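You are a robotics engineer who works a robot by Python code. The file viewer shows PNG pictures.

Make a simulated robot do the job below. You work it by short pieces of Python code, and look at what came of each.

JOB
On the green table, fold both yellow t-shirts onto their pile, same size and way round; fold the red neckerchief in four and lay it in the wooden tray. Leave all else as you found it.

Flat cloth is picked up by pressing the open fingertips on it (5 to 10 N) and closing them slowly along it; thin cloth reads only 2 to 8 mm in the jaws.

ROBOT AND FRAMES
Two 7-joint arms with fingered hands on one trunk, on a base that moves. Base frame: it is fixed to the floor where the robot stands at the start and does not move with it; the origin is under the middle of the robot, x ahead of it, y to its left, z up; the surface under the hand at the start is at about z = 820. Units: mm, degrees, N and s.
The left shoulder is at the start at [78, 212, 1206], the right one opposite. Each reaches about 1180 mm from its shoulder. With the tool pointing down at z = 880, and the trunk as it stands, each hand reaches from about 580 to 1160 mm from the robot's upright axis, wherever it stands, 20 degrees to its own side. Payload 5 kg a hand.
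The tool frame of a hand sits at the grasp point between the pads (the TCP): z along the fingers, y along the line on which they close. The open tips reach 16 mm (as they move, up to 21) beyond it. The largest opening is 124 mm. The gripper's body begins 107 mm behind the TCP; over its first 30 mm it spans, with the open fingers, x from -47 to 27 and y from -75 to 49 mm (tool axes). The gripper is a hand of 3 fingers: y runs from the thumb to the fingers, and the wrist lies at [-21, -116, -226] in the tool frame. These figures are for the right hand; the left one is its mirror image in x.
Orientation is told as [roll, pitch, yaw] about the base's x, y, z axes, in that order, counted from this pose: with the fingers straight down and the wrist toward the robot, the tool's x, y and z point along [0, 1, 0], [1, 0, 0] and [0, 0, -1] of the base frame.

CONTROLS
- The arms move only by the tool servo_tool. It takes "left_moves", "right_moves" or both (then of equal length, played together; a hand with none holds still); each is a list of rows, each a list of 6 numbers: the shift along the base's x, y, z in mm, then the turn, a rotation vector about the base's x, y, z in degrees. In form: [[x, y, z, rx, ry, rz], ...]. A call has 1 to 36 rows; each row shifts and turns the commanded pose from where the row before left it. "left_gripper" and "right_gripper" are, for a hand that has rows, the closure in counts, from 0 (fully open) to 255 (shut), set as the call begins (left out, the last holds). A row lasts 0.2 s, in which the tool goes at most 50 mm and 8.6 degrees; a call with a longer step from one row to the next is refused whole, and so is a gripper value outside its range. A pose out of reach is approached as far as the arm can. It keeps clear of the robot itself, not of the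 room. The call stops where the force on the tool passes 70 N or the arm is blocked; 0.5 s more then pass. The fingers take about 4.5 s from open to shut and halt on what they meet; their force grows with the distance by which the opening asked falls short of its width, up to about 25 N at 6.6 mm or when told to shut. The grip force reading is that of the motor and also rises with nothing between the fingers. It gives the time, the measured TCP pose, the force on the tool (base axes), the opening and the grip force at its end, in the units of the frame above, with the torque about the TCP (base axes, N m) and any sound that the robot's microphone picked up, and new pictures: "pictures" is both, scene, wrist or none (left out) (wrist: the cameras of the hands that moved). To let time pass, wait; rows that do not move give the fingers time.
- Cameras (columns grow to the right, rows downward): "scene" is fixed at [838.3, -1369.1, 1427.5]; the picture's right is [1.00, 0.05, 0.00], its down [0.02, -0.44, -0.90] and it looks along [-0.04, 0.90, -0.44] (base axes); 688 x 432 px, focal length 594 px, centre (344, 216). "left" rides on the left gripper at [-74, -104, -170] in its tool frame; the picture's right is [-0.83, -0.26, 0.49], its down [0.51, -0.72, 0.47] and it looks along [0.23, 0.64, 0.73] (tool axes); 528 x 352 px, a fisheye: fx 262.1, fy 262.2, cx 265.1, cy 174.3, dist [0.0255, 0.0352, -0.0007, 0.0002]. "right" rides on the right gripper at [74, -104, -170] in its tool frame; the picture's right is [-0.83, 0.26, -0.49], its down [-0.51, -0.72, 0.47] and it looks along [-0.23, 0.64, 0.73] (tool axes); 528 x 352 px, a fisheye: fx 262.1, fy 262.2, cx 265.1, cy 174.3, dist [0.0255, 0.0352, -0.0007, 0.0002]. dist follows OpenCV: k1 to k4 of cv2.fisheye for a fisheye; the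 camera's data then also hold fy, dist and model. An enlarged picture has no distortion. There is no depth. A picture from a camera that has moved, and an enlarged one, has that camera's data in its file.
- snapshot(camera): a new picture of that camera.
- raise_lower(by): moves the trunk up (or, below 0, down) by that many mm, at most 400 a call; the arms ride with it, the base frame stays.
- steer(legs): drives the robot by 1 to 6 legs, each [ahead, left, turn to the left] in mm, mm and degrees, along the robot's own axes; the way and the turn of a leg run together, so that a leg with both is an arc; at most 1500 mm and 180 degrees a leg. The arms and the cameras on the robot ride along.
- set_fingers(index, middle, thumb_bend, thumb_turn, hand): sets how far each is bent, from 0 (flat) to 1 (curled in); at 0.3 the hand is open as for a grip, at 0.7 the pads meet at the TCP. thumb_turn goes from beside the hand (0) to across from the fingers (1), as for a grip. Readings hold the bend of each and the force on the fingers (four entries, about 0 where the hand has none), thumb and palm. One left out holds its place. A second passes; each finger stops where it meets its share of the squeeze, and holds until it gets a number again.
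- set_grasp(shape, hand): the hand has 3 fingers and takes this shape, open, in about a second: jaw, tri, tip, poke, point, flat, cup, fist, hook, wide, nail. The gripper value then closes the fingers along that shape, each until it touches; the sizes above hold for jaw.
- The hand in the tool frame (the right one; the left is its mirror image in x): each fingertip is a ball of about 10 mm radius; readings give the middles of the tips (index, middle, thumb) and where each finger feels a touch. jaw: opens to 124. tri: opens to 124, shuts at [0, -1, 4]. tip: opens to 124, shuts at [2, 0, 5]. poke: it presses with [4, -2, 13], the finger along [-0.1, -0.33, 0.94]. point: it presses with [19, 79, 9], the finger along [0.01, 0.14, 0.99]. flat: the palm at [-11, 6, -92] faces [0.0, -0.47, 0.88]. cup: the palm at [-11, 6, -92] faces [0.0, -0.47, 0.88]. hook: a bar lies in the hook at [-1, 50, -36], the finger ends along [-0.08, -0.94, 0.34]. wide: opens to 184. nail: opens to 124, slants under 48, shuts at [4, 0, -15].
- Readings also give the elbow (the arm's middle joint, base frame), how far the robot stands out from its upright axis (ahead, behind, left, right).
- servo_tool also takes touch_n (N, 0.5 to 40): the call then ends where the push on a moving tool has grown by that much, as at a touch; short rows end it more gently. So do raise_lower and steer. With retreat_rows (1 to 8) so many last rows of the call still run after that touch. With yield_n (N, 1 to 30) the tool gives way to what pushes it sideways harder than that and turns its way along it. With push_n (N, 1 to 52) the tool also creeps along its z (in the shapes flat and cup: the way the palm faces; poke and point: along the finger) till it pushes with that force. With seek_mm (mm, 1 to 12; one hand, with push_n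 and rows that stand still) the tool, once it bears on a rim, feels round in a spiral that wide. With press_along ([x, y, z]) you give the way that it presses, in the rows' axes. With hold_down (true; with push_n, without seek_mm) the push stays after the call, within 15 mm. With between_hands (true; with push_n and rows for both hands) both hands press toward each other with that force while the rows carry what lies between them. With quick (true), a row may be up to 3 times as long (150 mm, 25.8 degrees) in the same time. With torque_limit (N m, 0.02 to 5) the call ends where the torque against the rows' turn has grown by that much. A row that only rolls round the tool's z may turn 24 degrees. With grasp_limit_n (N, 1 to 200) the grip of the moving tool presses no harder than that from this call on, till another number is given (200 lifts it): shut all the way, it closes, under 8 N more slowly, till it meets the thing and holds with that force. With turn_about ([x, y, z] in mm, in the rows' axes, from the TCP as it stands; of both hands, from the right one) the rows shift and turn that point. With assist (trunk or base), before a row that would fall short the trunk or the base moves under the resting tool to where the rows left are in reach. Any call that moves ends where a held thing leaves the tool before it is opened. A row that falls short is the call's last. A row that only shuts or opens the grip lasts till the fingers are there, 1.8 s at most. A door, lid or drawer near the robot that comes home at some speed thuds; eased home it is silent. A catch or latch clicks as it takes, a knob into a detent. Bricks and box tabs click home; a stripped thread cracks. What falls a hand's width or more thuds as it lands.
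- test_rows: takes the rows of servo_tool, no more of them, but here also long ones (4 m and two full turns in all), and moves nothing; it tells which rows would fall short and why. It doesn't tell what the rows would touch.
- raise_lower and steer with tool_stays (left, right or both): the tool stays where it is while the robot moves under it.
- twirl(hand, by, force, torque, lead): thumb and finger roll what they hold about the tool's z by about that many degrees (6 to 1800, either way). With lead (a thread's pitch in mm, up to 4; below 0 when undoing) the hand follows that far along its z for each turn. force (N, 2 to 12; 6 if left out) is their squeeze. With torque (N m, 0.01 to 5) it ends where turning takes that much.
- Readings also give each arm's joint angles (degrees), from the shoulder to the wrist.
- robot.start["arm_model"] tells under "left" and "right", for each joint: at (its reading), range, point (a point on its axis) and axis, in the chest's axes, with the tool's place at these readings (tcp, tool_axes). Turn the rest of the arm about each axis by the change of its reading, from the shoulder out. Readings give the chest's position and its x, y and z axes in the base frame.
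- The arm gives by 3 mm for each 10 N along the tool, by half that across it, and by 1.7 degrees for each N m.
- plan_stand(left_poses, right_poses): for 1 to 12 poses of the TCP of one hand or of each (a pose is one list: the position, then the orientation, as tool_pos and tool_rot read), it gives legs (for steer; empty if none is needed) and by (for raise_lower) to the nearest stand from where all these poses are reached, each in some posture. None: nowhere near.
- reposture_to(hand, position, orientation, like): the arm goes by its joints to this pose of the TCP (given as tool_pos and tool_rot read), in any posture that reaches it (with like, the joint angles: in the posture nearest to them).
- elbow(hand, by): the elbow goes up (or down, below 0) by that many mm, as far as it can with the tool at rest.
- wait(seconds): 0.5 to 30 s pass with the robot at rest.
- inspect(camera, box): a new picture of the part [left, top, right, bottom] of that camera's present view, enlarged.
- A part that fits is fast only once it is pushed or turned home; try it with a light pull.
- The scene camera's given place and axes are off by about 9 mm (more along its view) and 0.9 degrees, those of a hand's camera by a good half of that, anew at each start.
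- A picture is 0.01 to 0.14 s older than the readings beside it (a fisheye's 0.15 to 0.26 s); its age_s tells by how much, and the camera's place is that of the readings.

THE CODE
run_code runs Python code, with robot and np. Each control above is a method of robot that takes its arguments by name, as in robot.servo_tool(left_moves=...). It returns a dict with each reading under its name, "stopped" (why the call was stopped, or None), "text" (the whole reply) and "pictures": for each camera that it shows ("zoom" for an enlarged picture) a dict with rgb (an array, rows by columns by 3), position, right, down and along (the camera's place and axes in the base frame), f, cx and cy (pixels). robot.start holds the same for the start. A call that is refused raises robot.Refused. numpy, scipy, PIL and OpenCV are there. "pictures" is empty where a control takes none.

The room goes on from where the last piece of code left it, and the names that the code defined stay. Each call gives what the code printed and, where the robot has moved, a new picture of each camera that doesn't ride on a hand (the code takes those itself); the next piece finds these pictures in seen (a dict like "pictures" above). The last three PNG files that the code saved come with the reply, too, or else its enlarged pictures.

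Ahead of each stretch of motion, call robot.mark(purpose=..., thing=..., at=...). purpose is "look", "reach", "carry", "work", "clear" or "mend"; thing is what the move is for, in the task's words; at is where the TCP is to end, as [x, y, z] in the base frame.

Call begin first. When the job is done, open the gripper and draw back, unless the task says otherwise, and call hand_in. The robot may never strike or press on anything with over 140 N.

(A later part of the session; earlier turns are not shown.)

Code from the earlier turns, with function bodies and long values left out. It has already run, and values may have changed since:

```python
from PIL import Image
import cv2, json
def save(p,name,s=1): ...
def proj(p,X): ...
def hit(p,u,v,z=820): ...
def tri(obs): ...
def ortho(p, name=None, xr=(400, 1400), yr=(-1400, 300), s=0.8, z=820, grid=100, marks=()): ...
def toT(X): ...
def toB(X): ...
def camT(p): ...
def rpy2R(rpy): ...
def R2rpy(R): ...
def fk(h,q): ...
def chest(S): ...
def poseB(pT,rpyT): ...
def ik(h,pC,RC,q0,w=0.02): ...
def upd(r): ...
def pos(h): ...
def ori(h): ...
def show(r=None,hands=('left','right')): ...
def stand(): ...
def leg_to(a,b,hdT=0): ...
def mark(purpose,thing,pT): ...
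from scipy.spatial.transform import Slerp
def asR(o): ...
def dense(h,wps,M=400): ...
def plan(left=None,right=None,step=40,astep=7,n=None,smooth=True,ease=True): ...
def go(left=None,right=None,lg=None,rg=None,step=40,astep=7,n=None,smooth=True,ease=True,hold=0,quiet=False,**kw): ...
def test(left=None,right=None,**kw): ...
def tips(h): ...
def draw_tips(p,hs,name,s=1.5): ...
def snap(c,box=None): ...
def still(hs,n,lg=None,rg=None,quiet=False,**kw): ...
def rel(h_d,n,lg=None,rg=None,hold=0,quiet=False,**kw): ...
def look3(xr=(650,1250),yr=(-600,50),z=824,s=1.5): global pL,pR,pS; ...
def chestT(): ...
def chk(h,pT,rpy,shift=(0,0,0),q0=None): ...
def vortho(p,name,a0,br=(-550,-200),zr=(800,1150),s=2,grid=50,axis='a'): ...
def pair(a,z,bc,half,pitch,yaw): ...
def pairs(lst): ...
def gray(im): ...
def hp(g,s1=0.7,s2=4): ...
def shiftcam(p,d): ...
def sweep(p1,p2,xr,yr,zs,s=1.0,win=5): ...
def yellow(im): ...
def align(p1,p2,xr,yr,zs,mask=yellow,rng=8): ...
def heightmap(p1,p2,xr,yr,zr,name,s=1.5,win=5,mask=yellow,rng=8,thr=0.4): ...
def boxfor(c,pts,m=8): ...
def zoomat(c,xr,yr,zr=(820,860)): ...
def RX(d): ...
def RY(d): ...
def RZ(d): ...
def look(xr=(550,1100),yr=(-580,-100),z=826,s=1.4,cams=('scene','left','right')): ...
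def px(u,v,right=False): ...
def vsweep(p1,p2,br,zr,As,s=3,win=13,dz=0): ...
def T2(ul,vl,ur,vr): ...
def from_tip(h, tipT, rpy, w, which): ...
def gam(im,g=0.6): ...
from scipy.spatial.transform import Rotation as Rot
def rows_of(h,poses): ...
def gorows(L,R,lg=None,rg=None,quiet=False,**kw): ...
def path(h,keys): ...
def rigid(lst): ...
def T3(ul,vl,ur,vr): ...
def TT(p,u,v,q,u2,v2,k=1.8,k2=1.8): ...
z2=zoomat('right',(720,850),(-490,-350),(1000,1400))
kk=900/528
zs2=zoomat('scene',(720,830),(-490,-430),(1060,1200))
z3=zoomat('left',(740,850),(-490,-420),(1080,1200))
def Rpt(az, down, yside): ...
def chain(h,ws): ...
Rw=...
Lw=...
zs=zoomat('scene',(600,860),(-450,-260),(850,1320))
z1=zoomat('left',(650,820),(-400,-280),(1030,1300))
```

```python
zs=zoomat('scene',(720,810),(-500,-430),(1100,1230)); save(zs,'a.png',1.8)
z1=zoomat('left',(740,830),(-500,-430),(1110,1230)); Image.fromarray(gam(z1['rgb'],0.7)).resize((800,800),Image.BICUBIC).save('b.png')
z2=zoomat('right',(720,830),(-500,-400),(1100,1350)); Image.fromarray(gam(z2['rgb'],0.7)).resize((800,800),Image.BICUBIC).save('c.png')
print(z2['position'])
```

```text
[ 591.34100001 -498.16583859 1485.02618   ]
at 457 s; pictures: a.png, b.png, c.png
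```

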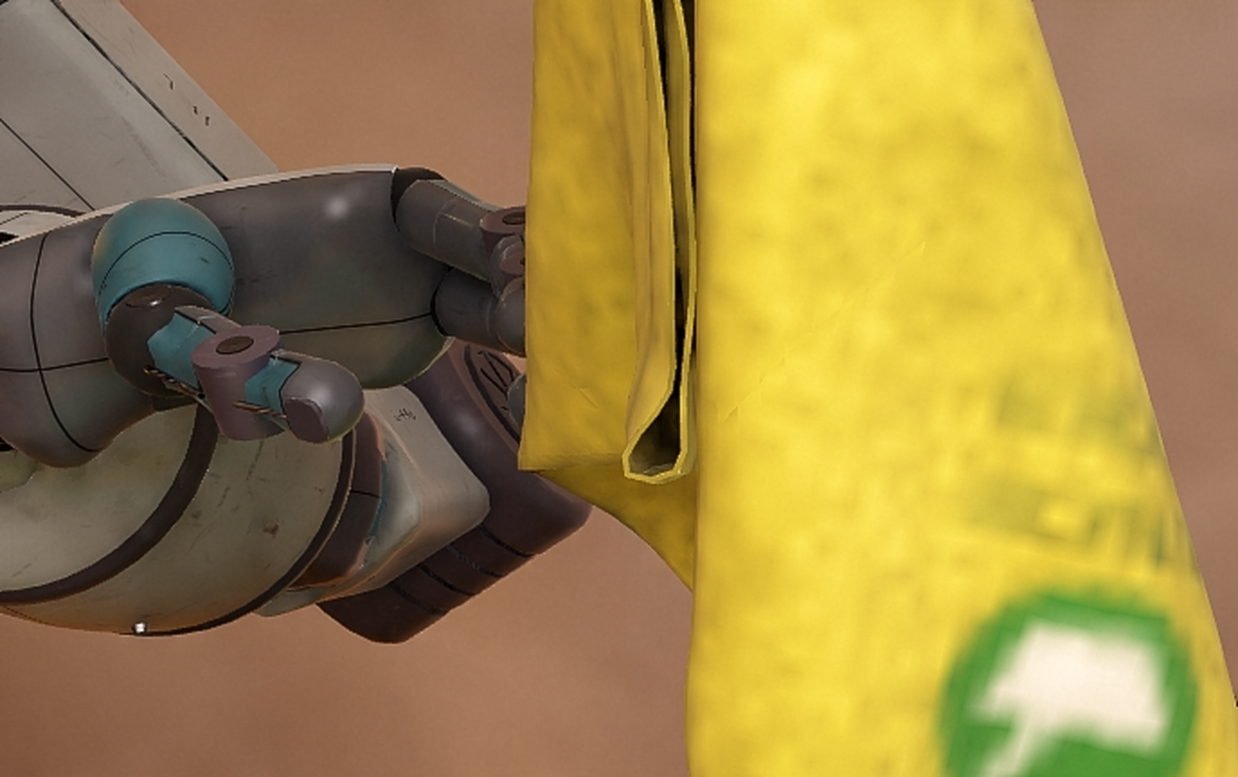

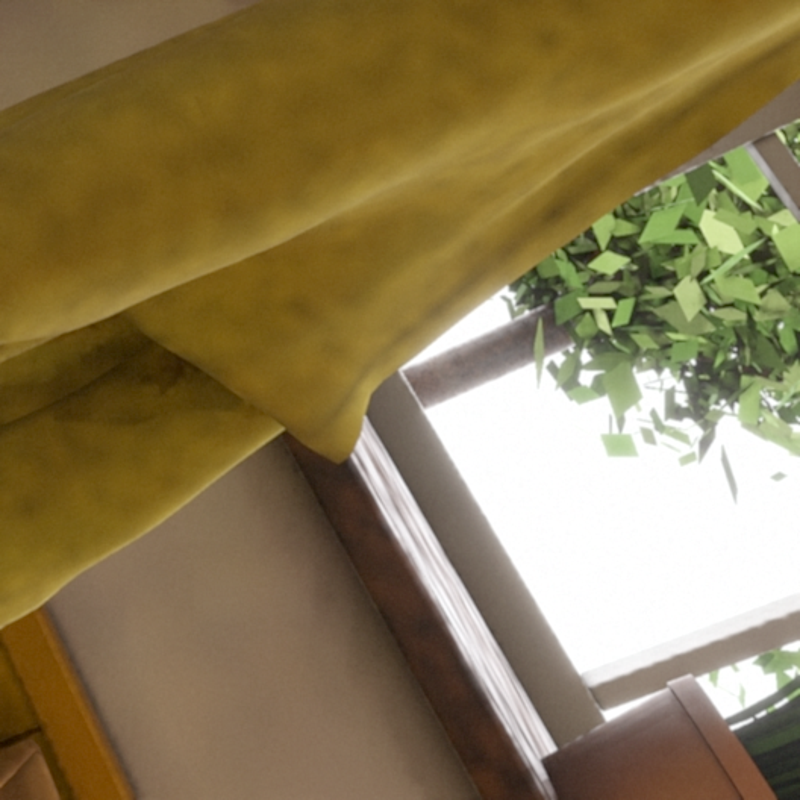

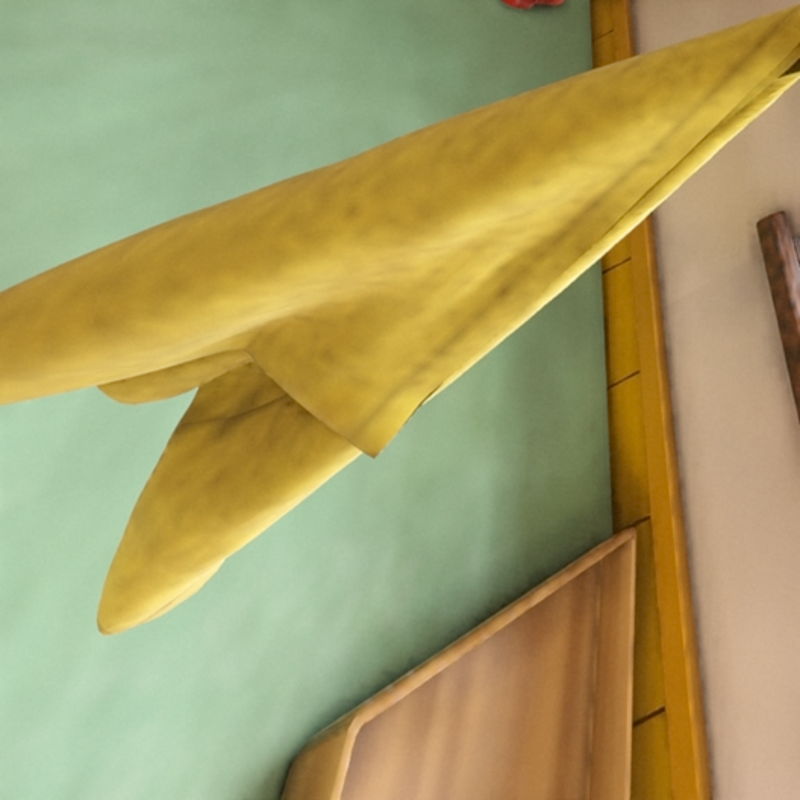

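```python
kk=800/528
print('corner',TT(z1,342,463,zs,640,478,kk,1.8),TT(z2,376,458,zs,630,476,kk,1.8),TT(z1,342,463,z2,376,458,kk,kk))
print('seam',TT(z1,130,315,z2,250,350,kk,kk), TT(z1,285,432,z2,345,435,kk,kk))
print('shoulder B',TT(z2,105,632,snap('scene'),143,318,kk,1))
CA=np.array([785,-495,1165.]); P0=pos('right').copy(); Rr=asR(ori('right'))
def ikpath(h,p1,R1,n=8,q=None,p0=None,Ra=None):
    p0=pos(h) if p0 is None else p0; Ra=asR(ori(h)) if Ra is None else Ra
    sl=Slerp([0,1],Rot.from_matrix([Ra,R1])); worst=0
    for u in np.linspace(1/n,1,n):
        c=chk(h,p0+(np.array(p1)-p0)*u,sl(u).as_matrix(),q0=q); q=c[0]; worst=max(worst,c[1]+c[2])
    return c,worst
for th in (-50,-70,-90):
  for P in ((830,-450,1450),(880,-420,1430),(850,-520,1440)):
    cr,wr=ikpath('right',P,RZ(th)@Rr)
    c=np.array(P)+RZ(th)@(CA-P0); az=-75+th+180
    res=[]
    for mis in (0,20,35):
        cl,wl=ikpath('left',c,Rpt(az-mis,0,1)); res.append((az-mis,cl[0],round(wl,1)))
    print(th,P,cr[0],round(wr,1),c.round(),res)
```

```text
corner (array([ 805., -494., 1156.]), [4.7, 4.7]) (array([ 801., -489., 1158.]), [0.1, 0.1]) (array([ 802., -493., 1153.]), [4.2, 4.2])
seam (array([ 763., -432., 1128.]), [4.2, 4.2]) (array([ 794., -479., 1145.]), [4.0, 4.0])
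shoulder B (array([ 813., -500.,  984.]), [1.8, 1.8])
-50 (830, -450, 1450) [120.0, 19.0, -67.0, 104.0, 22.0, -102.0, 40.0] 0 [ 770. -500. 1155.] [(55, [56.0, -22.0, -32.0, 77.0, 72.0, 114.0, -33.0], 24.6), (35, [56.0, -18.0, -39.0, 85.0, 84.0, 114.0, -35.0], 0), (20, [56.0, -8.0, -48.0, 97.0, 99.0, 111.0, -37.0], 0)]
-50 (880, -420, 1430) [119.0, 15.0, -69.0, 96.0, 19.0, -96.0, 40.0] 0 [ 820. -470. 1135.] [(55, [60.0, -22.0, -27.0, 69.0, 76.0, 114.0, -26.0], 18.9), (35, [60.0, -14.0, -38.0, 79.0, 92.0, 114.0, -29.0], 0), (20, [58.0, -6.0, -45.0, 92.0, 104.0, 108.0, -32.0], 0)]
-50 (850, -520, 1440) [118.0, 26.0, -66.0, 107.0, 23.0, -97.0, 38.0] 0 [ 790. -570. 1145.] [(55, [58.0, -22.0, -39.0, 71.0, 77.0, 114.0, -30.0], 41.3), (35, [59.0, -22.0, -41.0, 75.0, 86.0, 114.0, -29.0], 8.1), (20, [59.0, -15.0, -48.0, 85.0, 98.0, 111.0, -31.0], 0)]
-70 (830, -450, 1450) [132.0, 13.0, -83.0, 94.0, 29.0, -114.0, 55.0] 0 [ 757. -476. 1155.] [(35, [55.0, -15.0, -39.0, 90.0, 85.0, 114.0, -37.0], 0), (15, [54.0, -4.0, -48.0, 105.0, 102.0, 108.0, -39.0], 0), (0, [50.0, 2.0, -48.0, 115.0, 113.0, 97.0, -39.0], 0)]
-70 (880, -420, 1430) [122.0, 6.0, -73.0, 84.0, 14.0, -112.0, 46.0] 0 [ 807. -446. 1135.] [(35, [58.0, -11.0, -39.0, 84.0, 92.0, 114.0, -32.0], 0), (15, [55.0, -1.0, -45.0, 100.0, 107.0, 105.0, -34.0], 0), (0, [52.0, 6.0, -45.0, 110.0, 118.0, 94.0, -35.0], 0)]
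-70 (850, -520, 1440) [122.0, 18.0, -72.0, 97.0, 16.0, -114.0, 44.0] 0 [ 777. -546. 1145.] [(35, [57.0, -22.0, -39.0, 78.0, 83.0, 114.0, -31.0], 2.7), (15, [56.0, -10.0, -50.0, 94.0, 101.0, 109.0, -34.0], 0), (0, [53.0, -4.0, -50.0, 105.0, 110.0, 98.0, -36.0], 0)]
-90 (830, -450, 1450) [151.0, 1.0, -110.0, 79.0, 58.0, -114.0, 75.0] 0 [ 752. -449. 1155.] [(15, [52.0, -1.0, -47.0, 108.0, 103.0, 107.0, -39.0], 0), (-5, [49.0, 8.0, -47.0, 120.0, 119.0, 94.0, -40.0], 0), (-20, [48.0, 17.0, -45.0, 127.0, 134.0, 84.0, -38.0], 0)]
-90 (880, -420, 1430) [142.0, -3.0, -104.0, 67.0, 46.0, -114.0, 68.0] 0 [ 802. -419. 1135.] [(15, [54.0, 2.0, -44.0, 103.0, 108.0, 104.0, -34.0], 0), (-5, [51.0, 12.0, -44.0, 115.0, 124.0, 90.0, -34.0], 0), (-20, [50.0, 20.0, -43.0, 121.0, 137.0, 78.0, -34.0], 0)]
-90 (850, -520, 1440) [148.0, 9.0, -108.0, 84.0, 51.0, -114.0, 72.0] 0 [ 772. -519. 1145.] [(15, [55.0, -8.0, -49.0, 98.0, 101.0, 107.0, -35.0], 0), (-5, [51.0, 1.0, -50.0, 111.0, 115.0, 94.0, -37.0], 0), (-20, [51.0, 10.0, -49.0, 119.0, 129.0, 84.0, -37.0], 0)]
at 457 s; pictures: none, as the robot has not moved
```

```python
def ok(L,R,**kw):
    rows=plan(L,R,**kw)
    if len(next(iter(rows.values())))>36: rows=plan(L,R,n=36,ease=False)
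    t_=robot.test_rows(**rows)['text']; good='every row is in reach' in t_
    if not good: print(t_.split('\n')[0][:420])
    return good
for th,az in ((-75,25),(-70,25),(-75,18),(-65,22)):
    P=np.array([890,-410,1430.]); c=P+RZ(th)@(np.array([801,-490,1157.])-P0)
    Rg=Rpt(az,0,1); g=c+np.array([0,0,14])+14*Rg[:,2]
    Rw=[((P+P0)/2,RZ(th/2)@Rr),(P,RZ(th)@Rr)]
    Lw=[(np.array([670,-440,1125.]),Rpt((az-24)/2,0,1)),(g-85*Rg[:,2],Rg)]
    print(th,az,g.round(),ok(Lw+[(g,Rg)],Rw+[Rw[-1]]))
```

```text
-75 25 [ 836. -438. 1141.] True
-70 25 [ 839. -443. 1141.] True
-75 18 [ 837. -439. 1141.] True
-65 22 [ 843. -449. 1141.] True
at 457 s; pictures: scene
```

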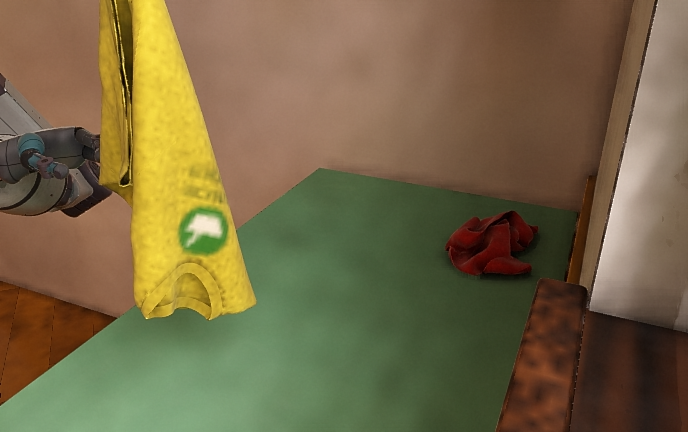

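```python
for th,az in ((-88,25),(-82,25),(-75,25)):
    P=np.array([890,-410,1430.]); c=P+RZ(th)@(np.array([801,-490,1157.])-P0)
    Rg=Rpt(az,0,1); g=c+np.array([0,0,14])+14*Rg[:,2]
    Rw=[((P+P0)/2,RZ(th/2)@Rr),(P,RZ(th)@Rr)]
    Lw=[(np.array([665,-435,1125.]),Rpt((az-24)/2,0,1)),(g-90*Rg[:,2],Rg)]
    if ok(Lw+[(g,Rg)],Rw+[Rw[-1]]): break
print(th,g.round())
mark('reach','yellow t-shirt',g)
go(Lw,Rw,step=25,astep=5,hold=5)
zs=zoomat('scene',(740,900),(-490,-400),(1060,1230)); save(zs,'a.png',1.6)
z1=zoomat('left',(790,880),(-480,-380),(1080,1200)); Image.fromarray(gam(z1['rgb'],0.7)).resize((800,800),Image.BICUBIC).save('b.png')
z2=zoomat('right',(760,900),(-500,-370),(1080,1300)); Image.fromarray(gam(z2['rgb'],0.7)).resize((800,800),Image.BICUBIC).save('c.png')
```

```text
-88 [ 830. -422. 1141.]
t 462.1 stopped: None
  left [ 748.8 -459.9 1141. ] [-8.990e+01 -1.000e-01  1.148e+02] F [ 0.3  0.8 -0.6] w 35.8 gf 0.1 ff [0.0, 0.0, 0.0, 0.0, 0.1, 0.0] q [ 55.  -4. -48. 100.  98. 115. -37.] el [ 380. -336.  905.]
  right [ 890.5 -409.  1430.4] [-34.9 -34.5 -18.7] F [ 0.4  0.3 -0.5] w 0.0 gf 19.9 ff [0.0, 0.0, 0.0, 0.1, 0.0, 0.0] q [ 136.   -3.  -96.   66.   36. -115.   62.] el [ 539. -634. 1482.]
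at 463 s; pictures: scene, a.png, b.png, c.png
```

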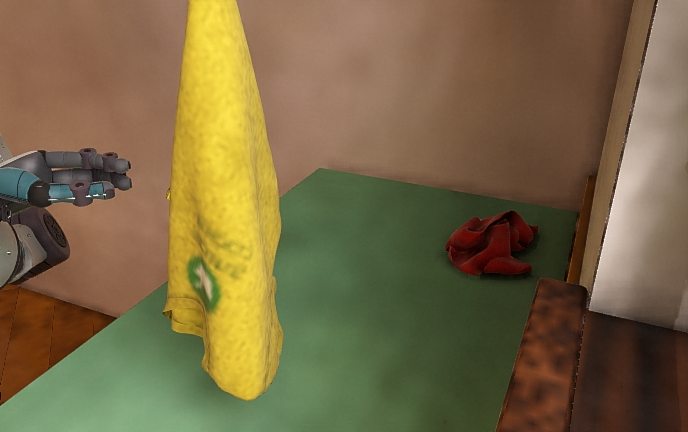

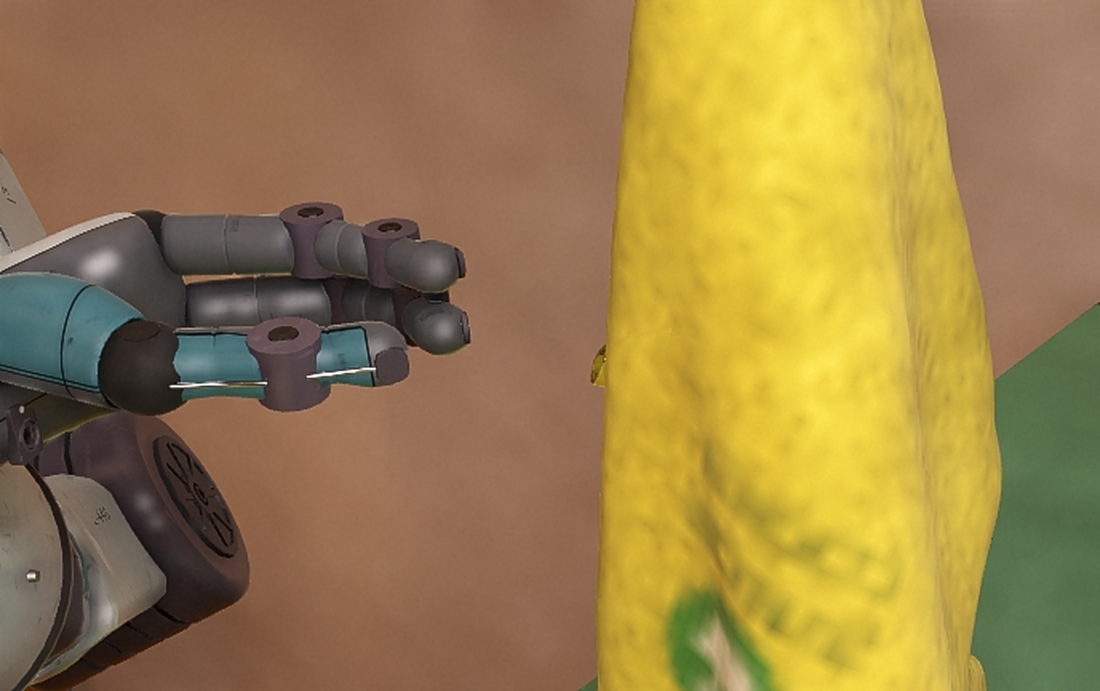

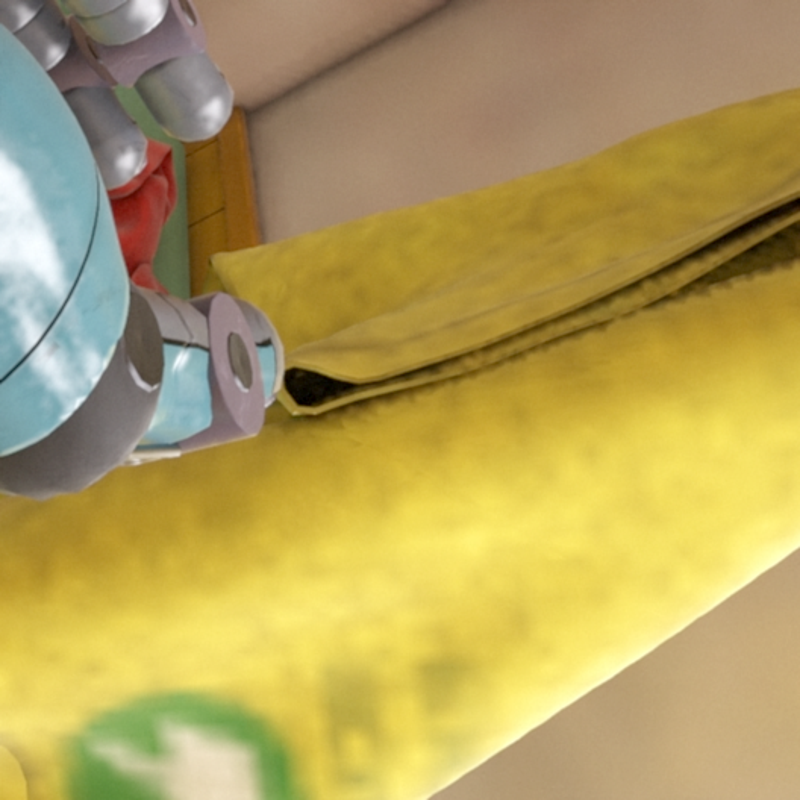

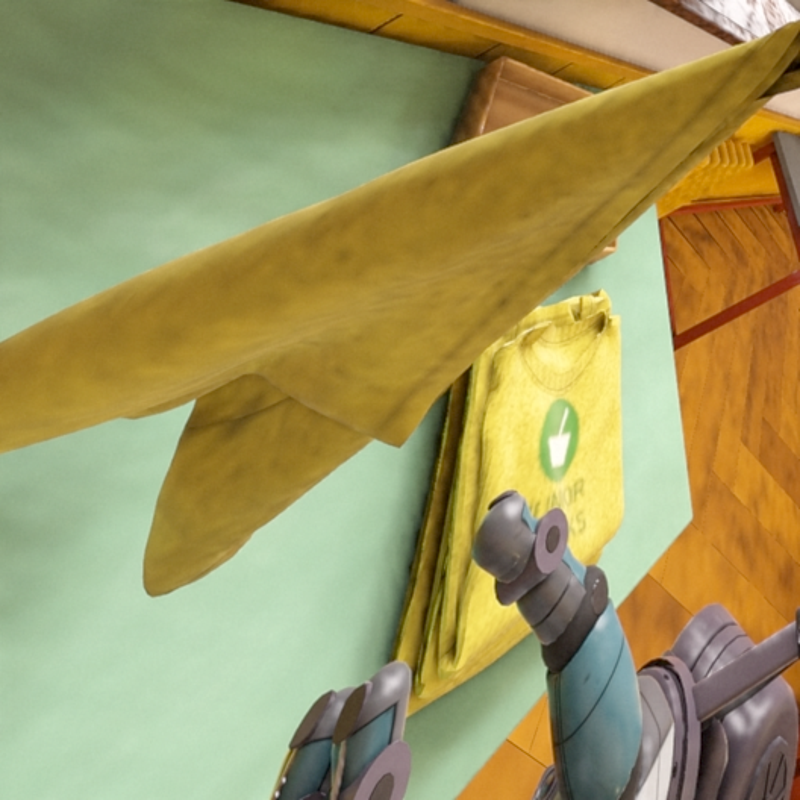

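```python
print('outer',TT(z1,288,364,z2,402,446,kk,kk),TT(z1,288,364,zs,592,380,kk,1.6))
print('inner',TT(z1,303,414,zs,604,387,kk,1.6),'top of loop',TT(z1,360,383,z2,428,408,kk,kk))
print('seam',TT(z1,213,257,z2,135,418,kk,kk))
print(tips('left').round(), z1['position'])
# check camera against own fingertips
im=cv2.resize(gam(z2['rgb'],0.7),(800,800))
for t_ in tips('left'):
    u,v=proj(z2,t_)*kk; cv2.circle(im,(int(u),int(v)),int(10*z2['f']*kk/np.linalg.norm(t_-z2['position'])),(255,0,255),1)
im2=cv2.resize(gam(z1['rgb'],0.7),(800,800))
for t_ in tips('left'):
    u,v=proj(z1,t_)*kk; cv2.circle(im2,(int(u),int(v)),int(10*z1['f']*kk/np.linalg.norm(t_-z1['position'])),(255,0,255),1)
Image.fromarray(np.hstack([im2,im])).save('a.png')
```

```text
outer (array([ 818., -441., 1128.]), [0.3, 0.3]) (array([ 821., -439., 1126.]), [0.8, 0.8])
inner (array([ 831., -445., 1126.]), [1.6, 1.6]) top of loop (array([ 830., -444., 1141.]), [1.8, 1.8])
seam (array([ 858., -355., 1095.]), [12.5, 12.5])
[[ 742. -432. 1150.]
 [ 742. -432. 1126.]
 [ 765. -484. 1141.]] [ 635.94146908 -625.5797594  1214.9144    ]
at 463 s; pictures: a.png
```

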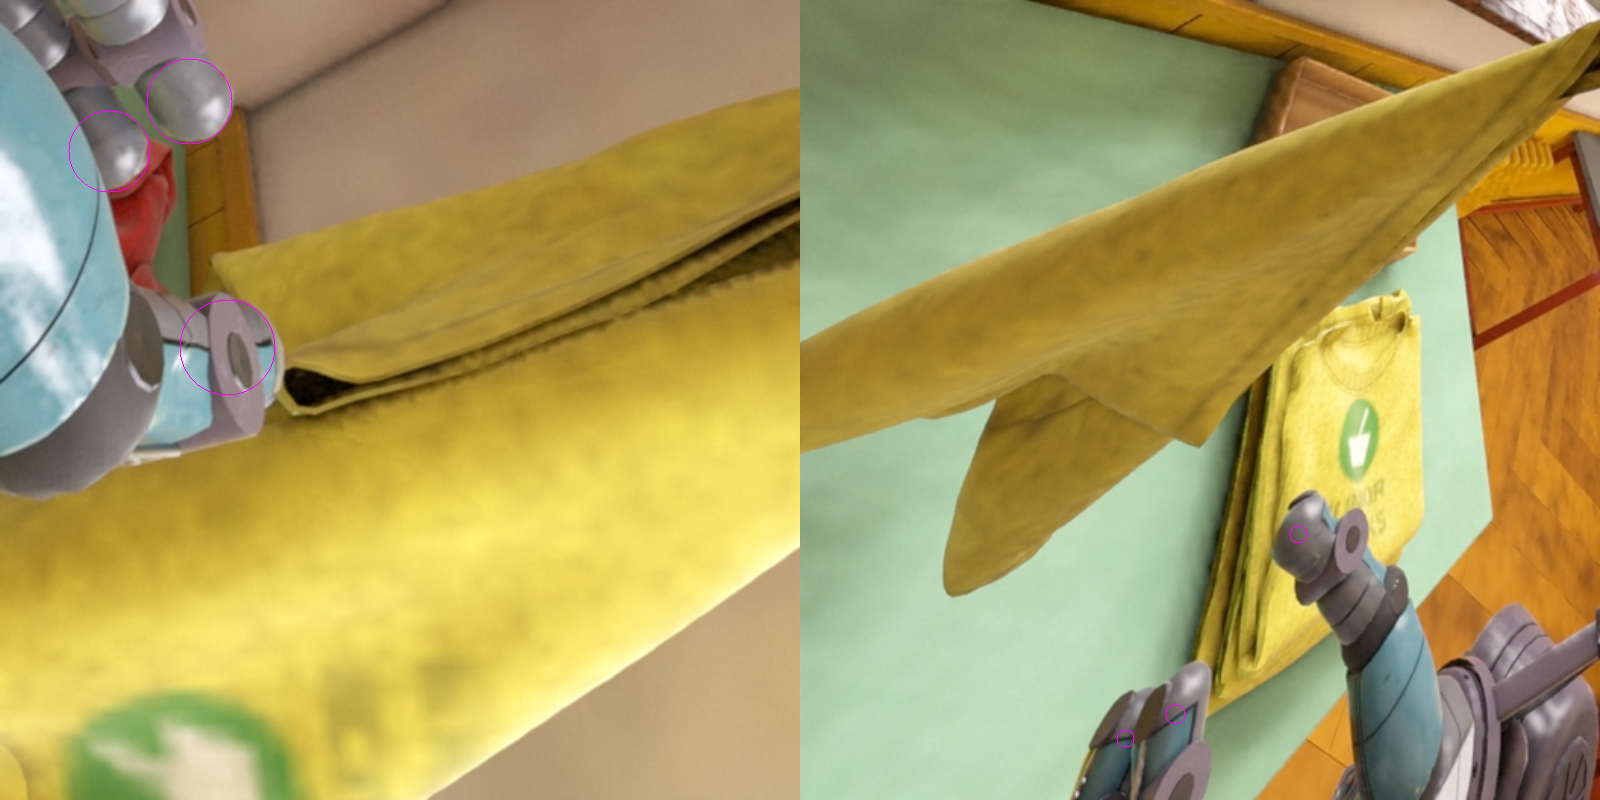

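```python
Rg=Rpt(25,0,1); g=np.array([832,-426,1138.])
Lw=[(g-35*Rg[:,2],Rg),(g,Rg)]
if ok(Lw,None):
    go(Lw,None,step=14)
z1=zoomat('left',(810,860),(-460,-400),(1110,1180)); z2=zoomat('right',(810,860),(-460,-400),(1110,1180))
Image.fromarray(gam(np.hstack([z1['rgb'],z2['rgb']]),0.7)).resize((1500,750),Image.BICUBIC).save('a.png')
```

```text
t 465.1 stopped: None
  left [ 832.4 -426.3 1138.2] [-90.3   0.  115.1] F [ 0.3  0.9 -0.8] w 35.8 gf 0.0 ff [0.1, 0.1, 0.0, 0.0, 0.0, 0.0] q [ 62.  -2. -46.  91. 107. 112. -30.] el [ 423. -311.  937.]
at 467 s; pictures: scene, a.png
```

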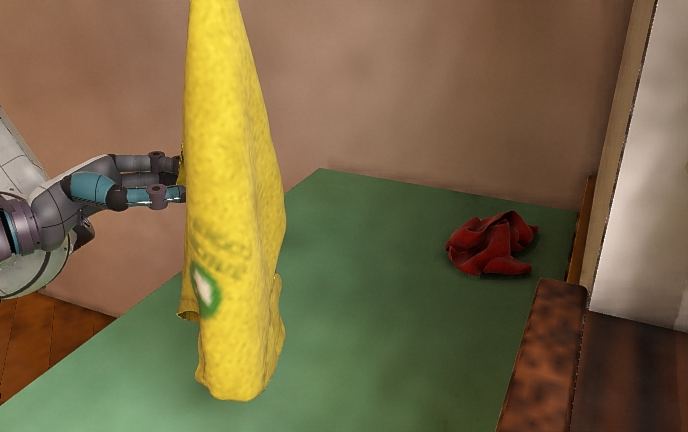

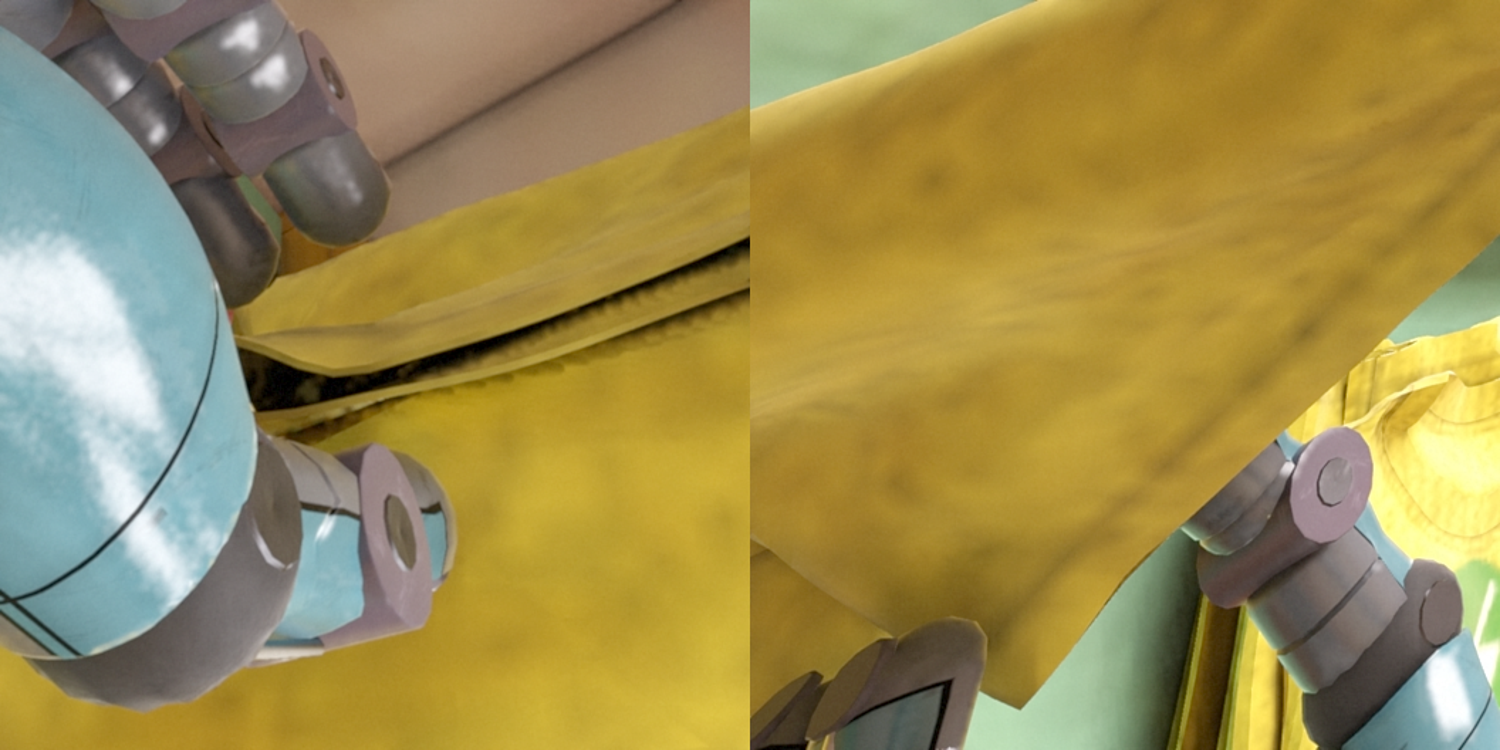

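```python
d_=7*Rg[:,1]-4*Rg[:,2]
rel({'left':list(d_)},4,lg=255,hold=5,grasp_limit_n=20)
mark('work','yellow t-shirt',(800,-125,1380))
Lw=[(np.array([775,-395,1145.]),Rpt(5,3,1)),(np.array([755,-310,1180.]),Rpt(-30,12,1))]
Rw=[(np.array([880,-420,1428.]),RZ(-75)@Rr),(np.array([850,-450,1420.]),RZ(-45)@Rr)]
if ok(Lw,Rw): go(Lw,Rw,step=25,astep=6)
zs=zoomat('scene',(700,900),(-500,-250),(860,1330)); save(zs,'a.png',1.6)
Image.fromarray(np.hstack([snap('left')['rgb'],snap('right')['rgb']])).resize((1584,528),Image.BICUBIC).save('b.png')
```

```text
t 469.2 stopped: None
  left [ 825.  -421.2 1138.4] [-90.3   0.  115.1] F [ 0.7  0.9 -0.7] w 0.0 gf 19.8 ff [0.0, 0.0, 0.0, 0.0, 0.0, 0.0] q [ 60.  -2. -45.  92. 105. 112. -31.] el [ 415. -311.  930.]
left hand would fall short: row 10 (row 10: joint 5 at its end (1 is at the shoulder); short by 7.0 mm and 2.0 degrees; another posture of the arm reaches the last pose; with assist the robot looks for a place from which the rows are in reach)
at 471 s; pictures: scene, a.png, b.png
```

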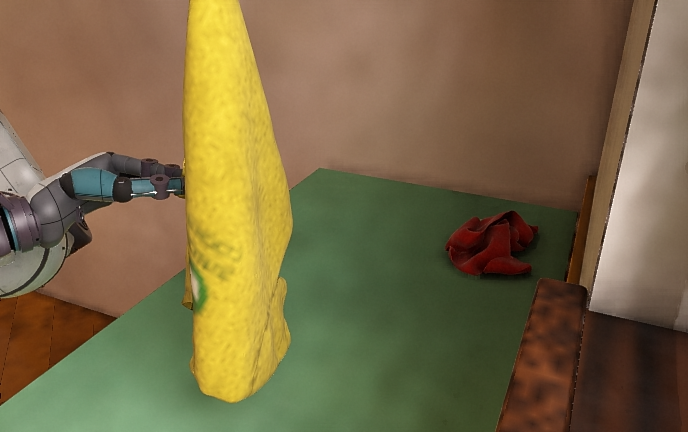

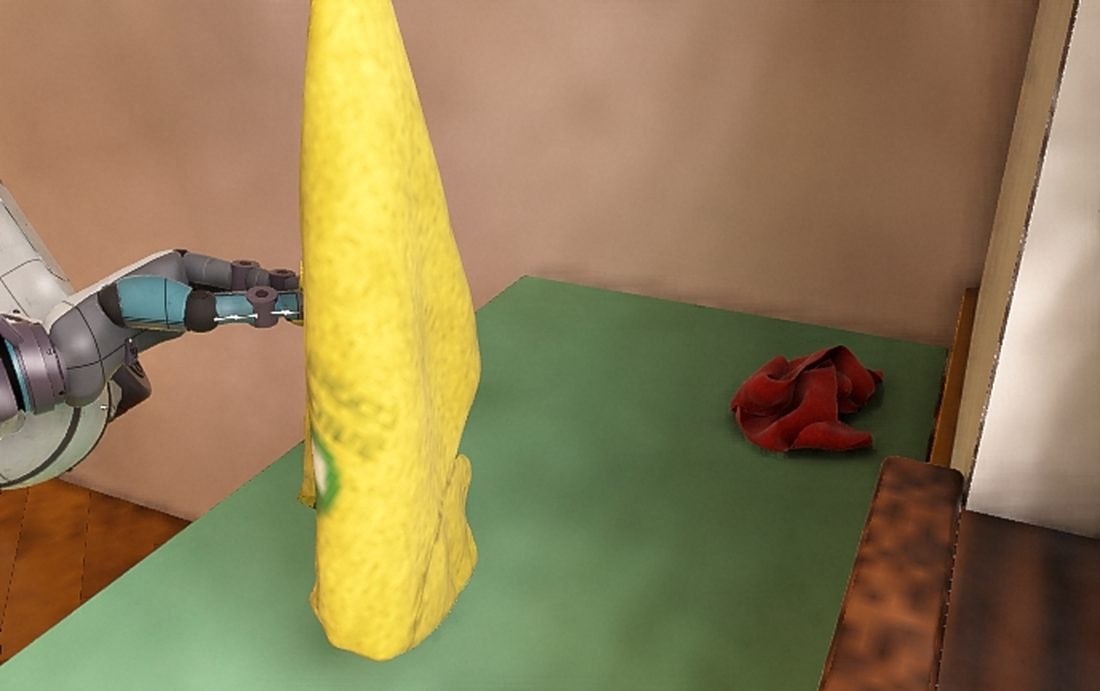

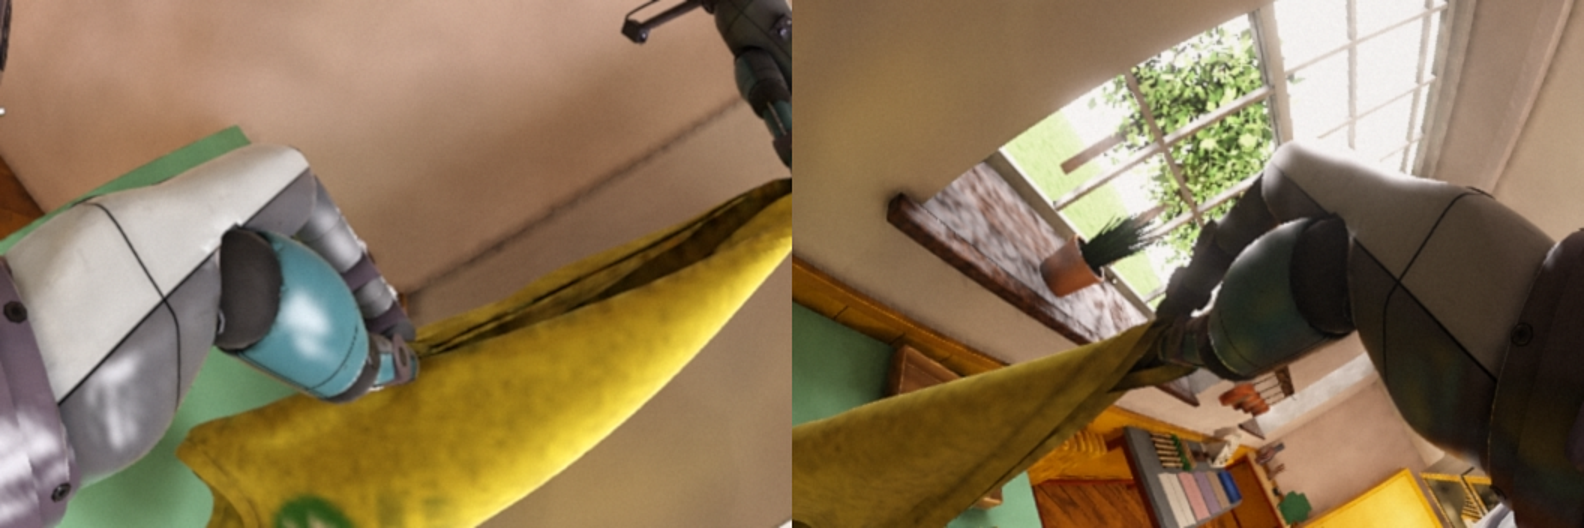

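```python
def dist(L,R): return [round(float(np.linalg.norm(np.array(l[0])-np.array(r[0])))) for l,r in zip(L,R)]
A=lambda *x:np.array(x,float)
cands=[]
Rw=[(A(880,-420,1428),RZ(-72)@Rr),(A(850,-445,1410),RZ(-45)@Rr),(A(810,-460,1385),RZ(-15)@Rr),(A(770,-462,1360),rpy2R([-5,-40,35])),(A(730,-455,1345),rpy2R([10,-35,15]))]
for Lw in ([(A(785,-390,1148),Rpt(5,0,1)),(A(760,-315,1165),Rpt(-28,0,1)),(A(760,-240,1200),Rpt(-62,0,1)),(A(750,-185,1265),Rpt(-75,25,1)),(A(730,-158,1345),rpy2R([-25,-30,-15]))],
           [(A(785,-390,1148),Rpt(5,-5,1)),(A(760,-315,1165),Rpt(-28,-12,1)),(A(760,-240,1200),Rpt(-62,-12,1)),(A(750,-185,1265),rpy2R([-65,-15,5])),(A(730,-158,1345),rpy2R([-25,-30,-15]))],
           [(A(785,-390,1148),Rpt(5,-8,1)),(A(760,-315,1165),Rpt(-28,-20,1)),(A(760,-240,1200),Rpt(-62,-20,1)),(A(750,-185,1265),rpy2R([-70,-25,0])),(A(730,-158,1345),rpy2R([-25,-35,-15]))]):
    print(dist(Lw,Rw),ok(Lw,Rw)); chain('left',Lw)
```

```text
left hand would fall short: row 18, 19, 21 (row 18: joint 3, 5 at its end (1 is at the shoulder); short by 18.0 mm and 6.0 degrees; another posture of the arm reaches the last pose; with assist the robot looks for a place from which the rows are in reach)
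[297, 292, 292, 294, 297] False
([53.0, 10.0, -45.0, 115.0, 118.0, 99.0, -36.0], 0.0, 0.0, [363.0, -211.0, 893.0])
([44.0, 38.0, -33.0, 133.0, 154.0, 70.0, -32.0], 0.0, 0.0, [273.0, 5.0, 940.0])
([66.0, 76.0, -53.0, 124.0, 160.0, 19.0, 7.0], 0.0, 0.0, [210.0, 186.0, 1204.0])
([163.0, 80.0, -140.0, 116.0, 109.0, -17.0, 63.0], 0.0, 0.0, [189.0, 194.0, 1359.0])
([167.0, 80.0, -129.0, 113.0, 113.0, -30.0, 13.0], 0.0, 0.0, [179.0, 195.0, 1365.0])
[297, 292, 292, 294, 297] True
([53.0, 12.0, -46.0, 113.0, 115.0, 98.0, -31.0], 0.0, 0.0, [361.0, -199.0, 894.0])
([44.0, 40.0, -38.0, 129.0, 139.0, 65.0, -14.0], 0.0, 0.0, [265.0, 17.0, 945.0])
([38.0, 63.0, -23.0, 122.0, 152.0, 14.0, 7.0], 0.0, 0.0, [194.0, 146.0, 1076.0])
([85.0, 81.0, -57.0, 112.0, 128.0, -21.0, 22.0], 0.0, 0.0, [198.0, 196.0, 1261.0])
([98.0, 81.0, -53.0, 113.0, 102.0, -41.0, 18.0], 0.0, 0.0, [207.0, 195.0, 1286.0])
[297, 292, 292, 294, 297] True
([52.0, 12.0, -47.0, 113.0, 113.0, 97.0, -27.0], 0.0, 0.0, [359.0, -194.0, 894.0])
([43.0, 40.0, -41.0, 126.0, 128.0, 63.0, -2.0], 0.0, 0.0, [264.0, 14.0, 943.0])
([35.0, 57.0, -21.0, 120.0, 129.0, 14.0, 30.0], 0.0, 0.0, [193.0, 122.0, 1034.0])
([48.0, 63.0, -10.0, 107.0, 124.0, -35.0, 11.0], 0.0, 0.0, [225.0, 152.0, 1107.0])
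([68.0, 75.0, -19.0, 115.0, 95.0, -44.0, 18.0], 0.0, 0.0, [218.0, 187.0, 1221.0])
at 471 s; pictures: scene
```

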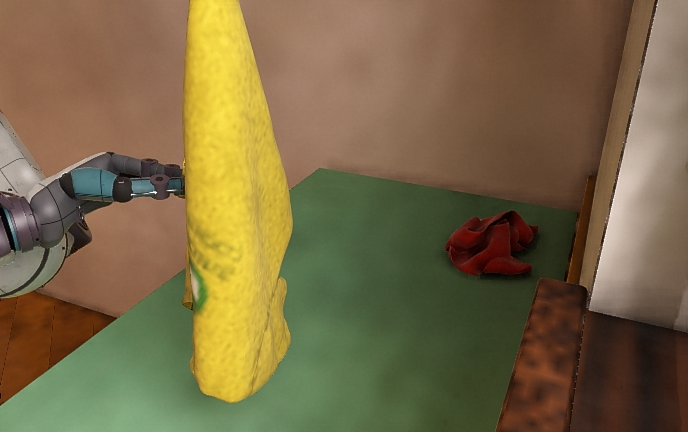

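```python
Rw=[(A(880,-420,1428),RZ(-72)@Rr),(A(850,-445,1422),RZ(-45)@Rr),(A(810,-460,1415),RZ(-15)@Rr),(A(770,-462,1400),rpy2R([-5,-40,35])),(A(720,-453,1375),rpy2R([10,-35,15]))]
Lw=[(A(785,-390,1148),Rpt(5,-5,1)),(A(760,-315,1177),Rpt(-28,-14,1)),(A(760,-240,1230),Rpt(-62,-14,1)),(A(750,-185,1305),rpy2R([-65,-18,3])),(A(720,-155,1375),rpy2R([-22,-35,-15]))]
print(dist(Lw,Rw))
if ok(Lw,Rw):
    mark('work','yellow t-shirt',(720,-155,1375))
    go(Lw[:2],Rw[:2],step=28,astep=6.5)
    zs=zoomat('scene',(700,900),(-500,-250),(860,1330)); save(zs,'a.png',1.6)
    Image.fromarray(np.hstack([snap('left')['rgb'],snap('right')['rgb']])).resize((1584,528),Image.BICUBIC).save('b.png')
```

```text
[297, 292, 292, 294, 298]
t 473.9 stopped: None
  left [ 760.1 -315.6 1177.3] [-103.9    0.3   62. ] F [-0.5 -0.1 -1.9] w 0.0 gf 20.3 ff [0.0, 0.1, 0.0, 0.0, 0.1, 0.0] q [ 42.  37. -34. 130. 138.  62. -16.] el [259.  -2. 928.]
  right [ 850.3 -444.7 1421.5] [-35.1 -34.6  24.7] F [ 0.7  0.2 -0.1] w 0.0 gf 19.6 ff [0.1, 0.1, 0.0, 0.1, 0.1, 0.1] q [136.  24. -89. 105.  35. -86.  56.] el [ 517. -859. 1470.]
at 477 s; pictures: scene, a.png, b.png
```

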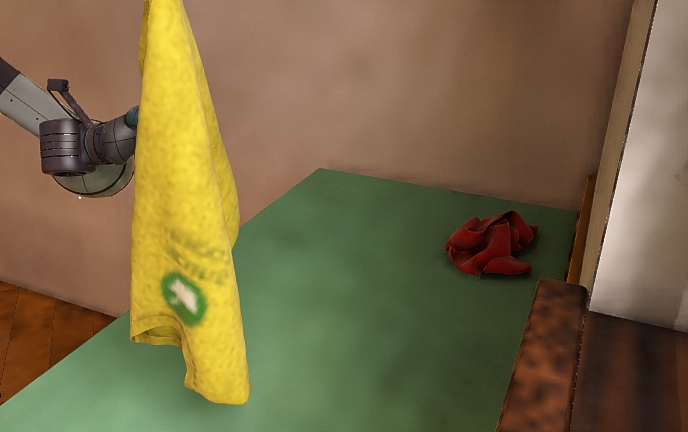

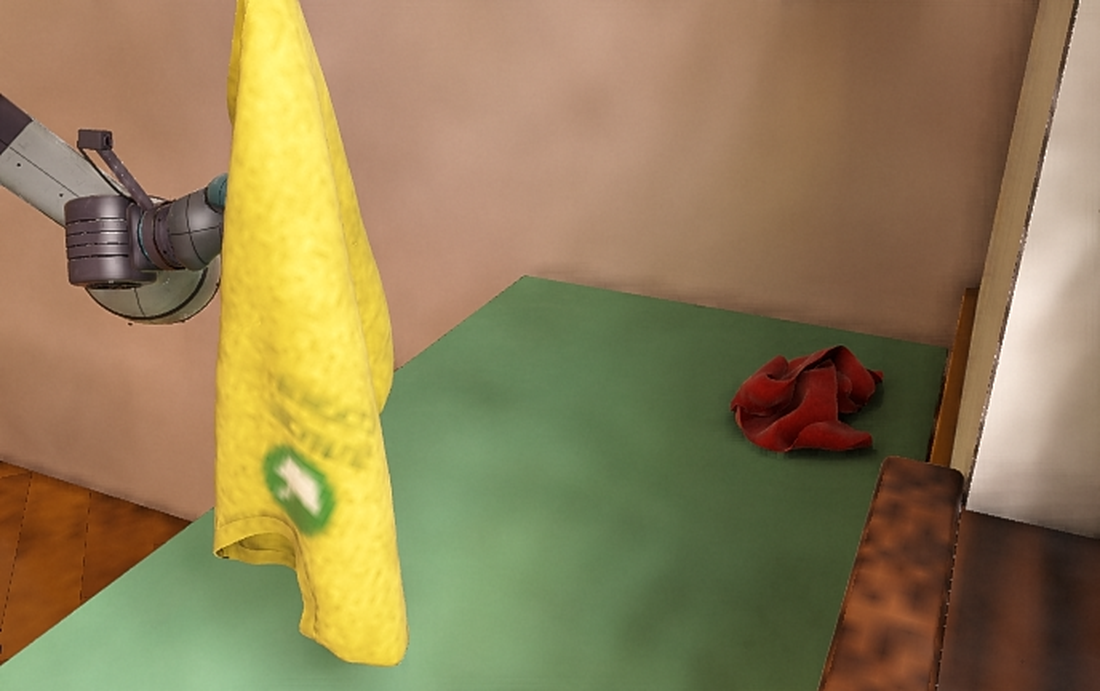

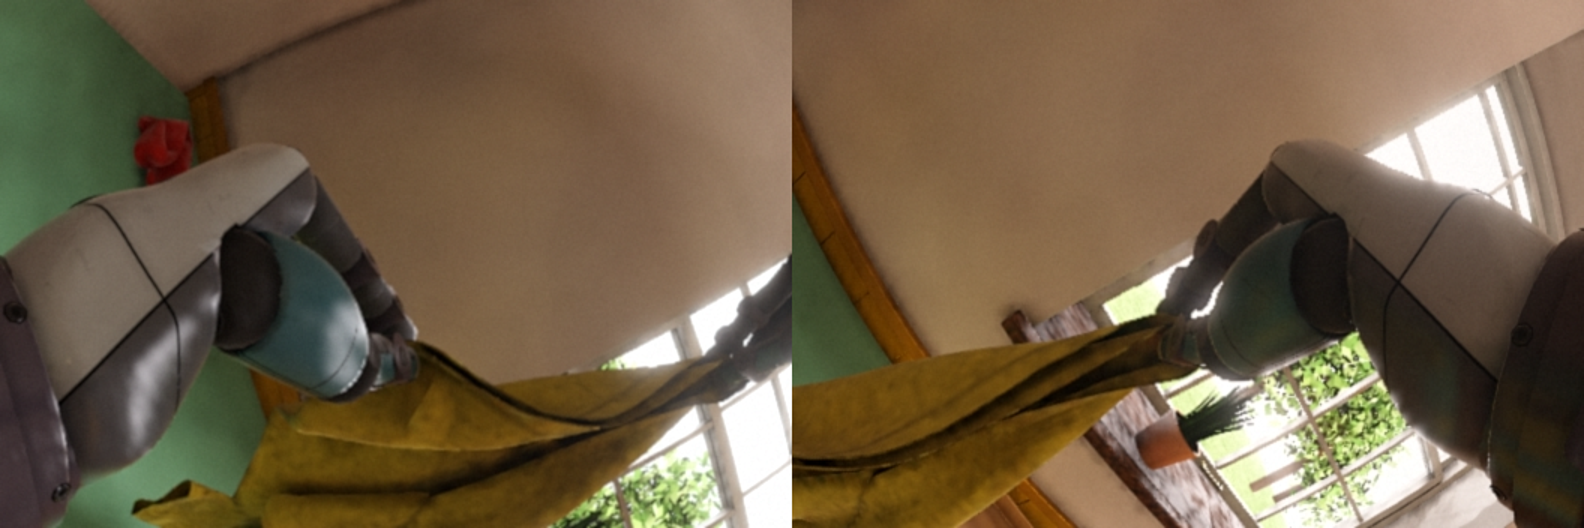

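```python
Lw[-1]=(A(720,-148,1375),rpy2R([-22,-35,-15]))
if ok(Lw[2:],Rw[2:]): go(Lw[2:],Rw[2:],step=28,astep=6.5,hold=3)
zs=snap('scene',(0,0,440,300)); save(zs,'a.png',1.7)
Image.fromarray(np.hstack([snap('left')['rgb'],snap('right')['rgb']])).resize((1584,528),Image.BICUBIC).save('b.png')
```

```text
t 486.1 stopped: None
  left [ 719.9 -148.2 1375. ] [-22.2 -35.  -15.2] F [-1.1 -0.7 -1.1] w 0.0 gf 20.0 ff [0.0, 0.1, 0.0, 0.0, 0.0, 0.0] q [ 91.  82. -43. 115.  99. -40.  19.] el [ 192.  198. 1284.]
  right [ 720.  -453.1 1375.8] [  9.6 -34.9  15.3] F [ 0.4 -0.4  0. ] w 0.0 gf 20.3 ff [0.0, 0.0, 0.0, 0.0, 0.0, 0.0] q [125.  43. -76. 126.  46. -70.  78.] el [ 468. -994. 1384.]
at 489 s; pictures: scene, a.png, b.png
```

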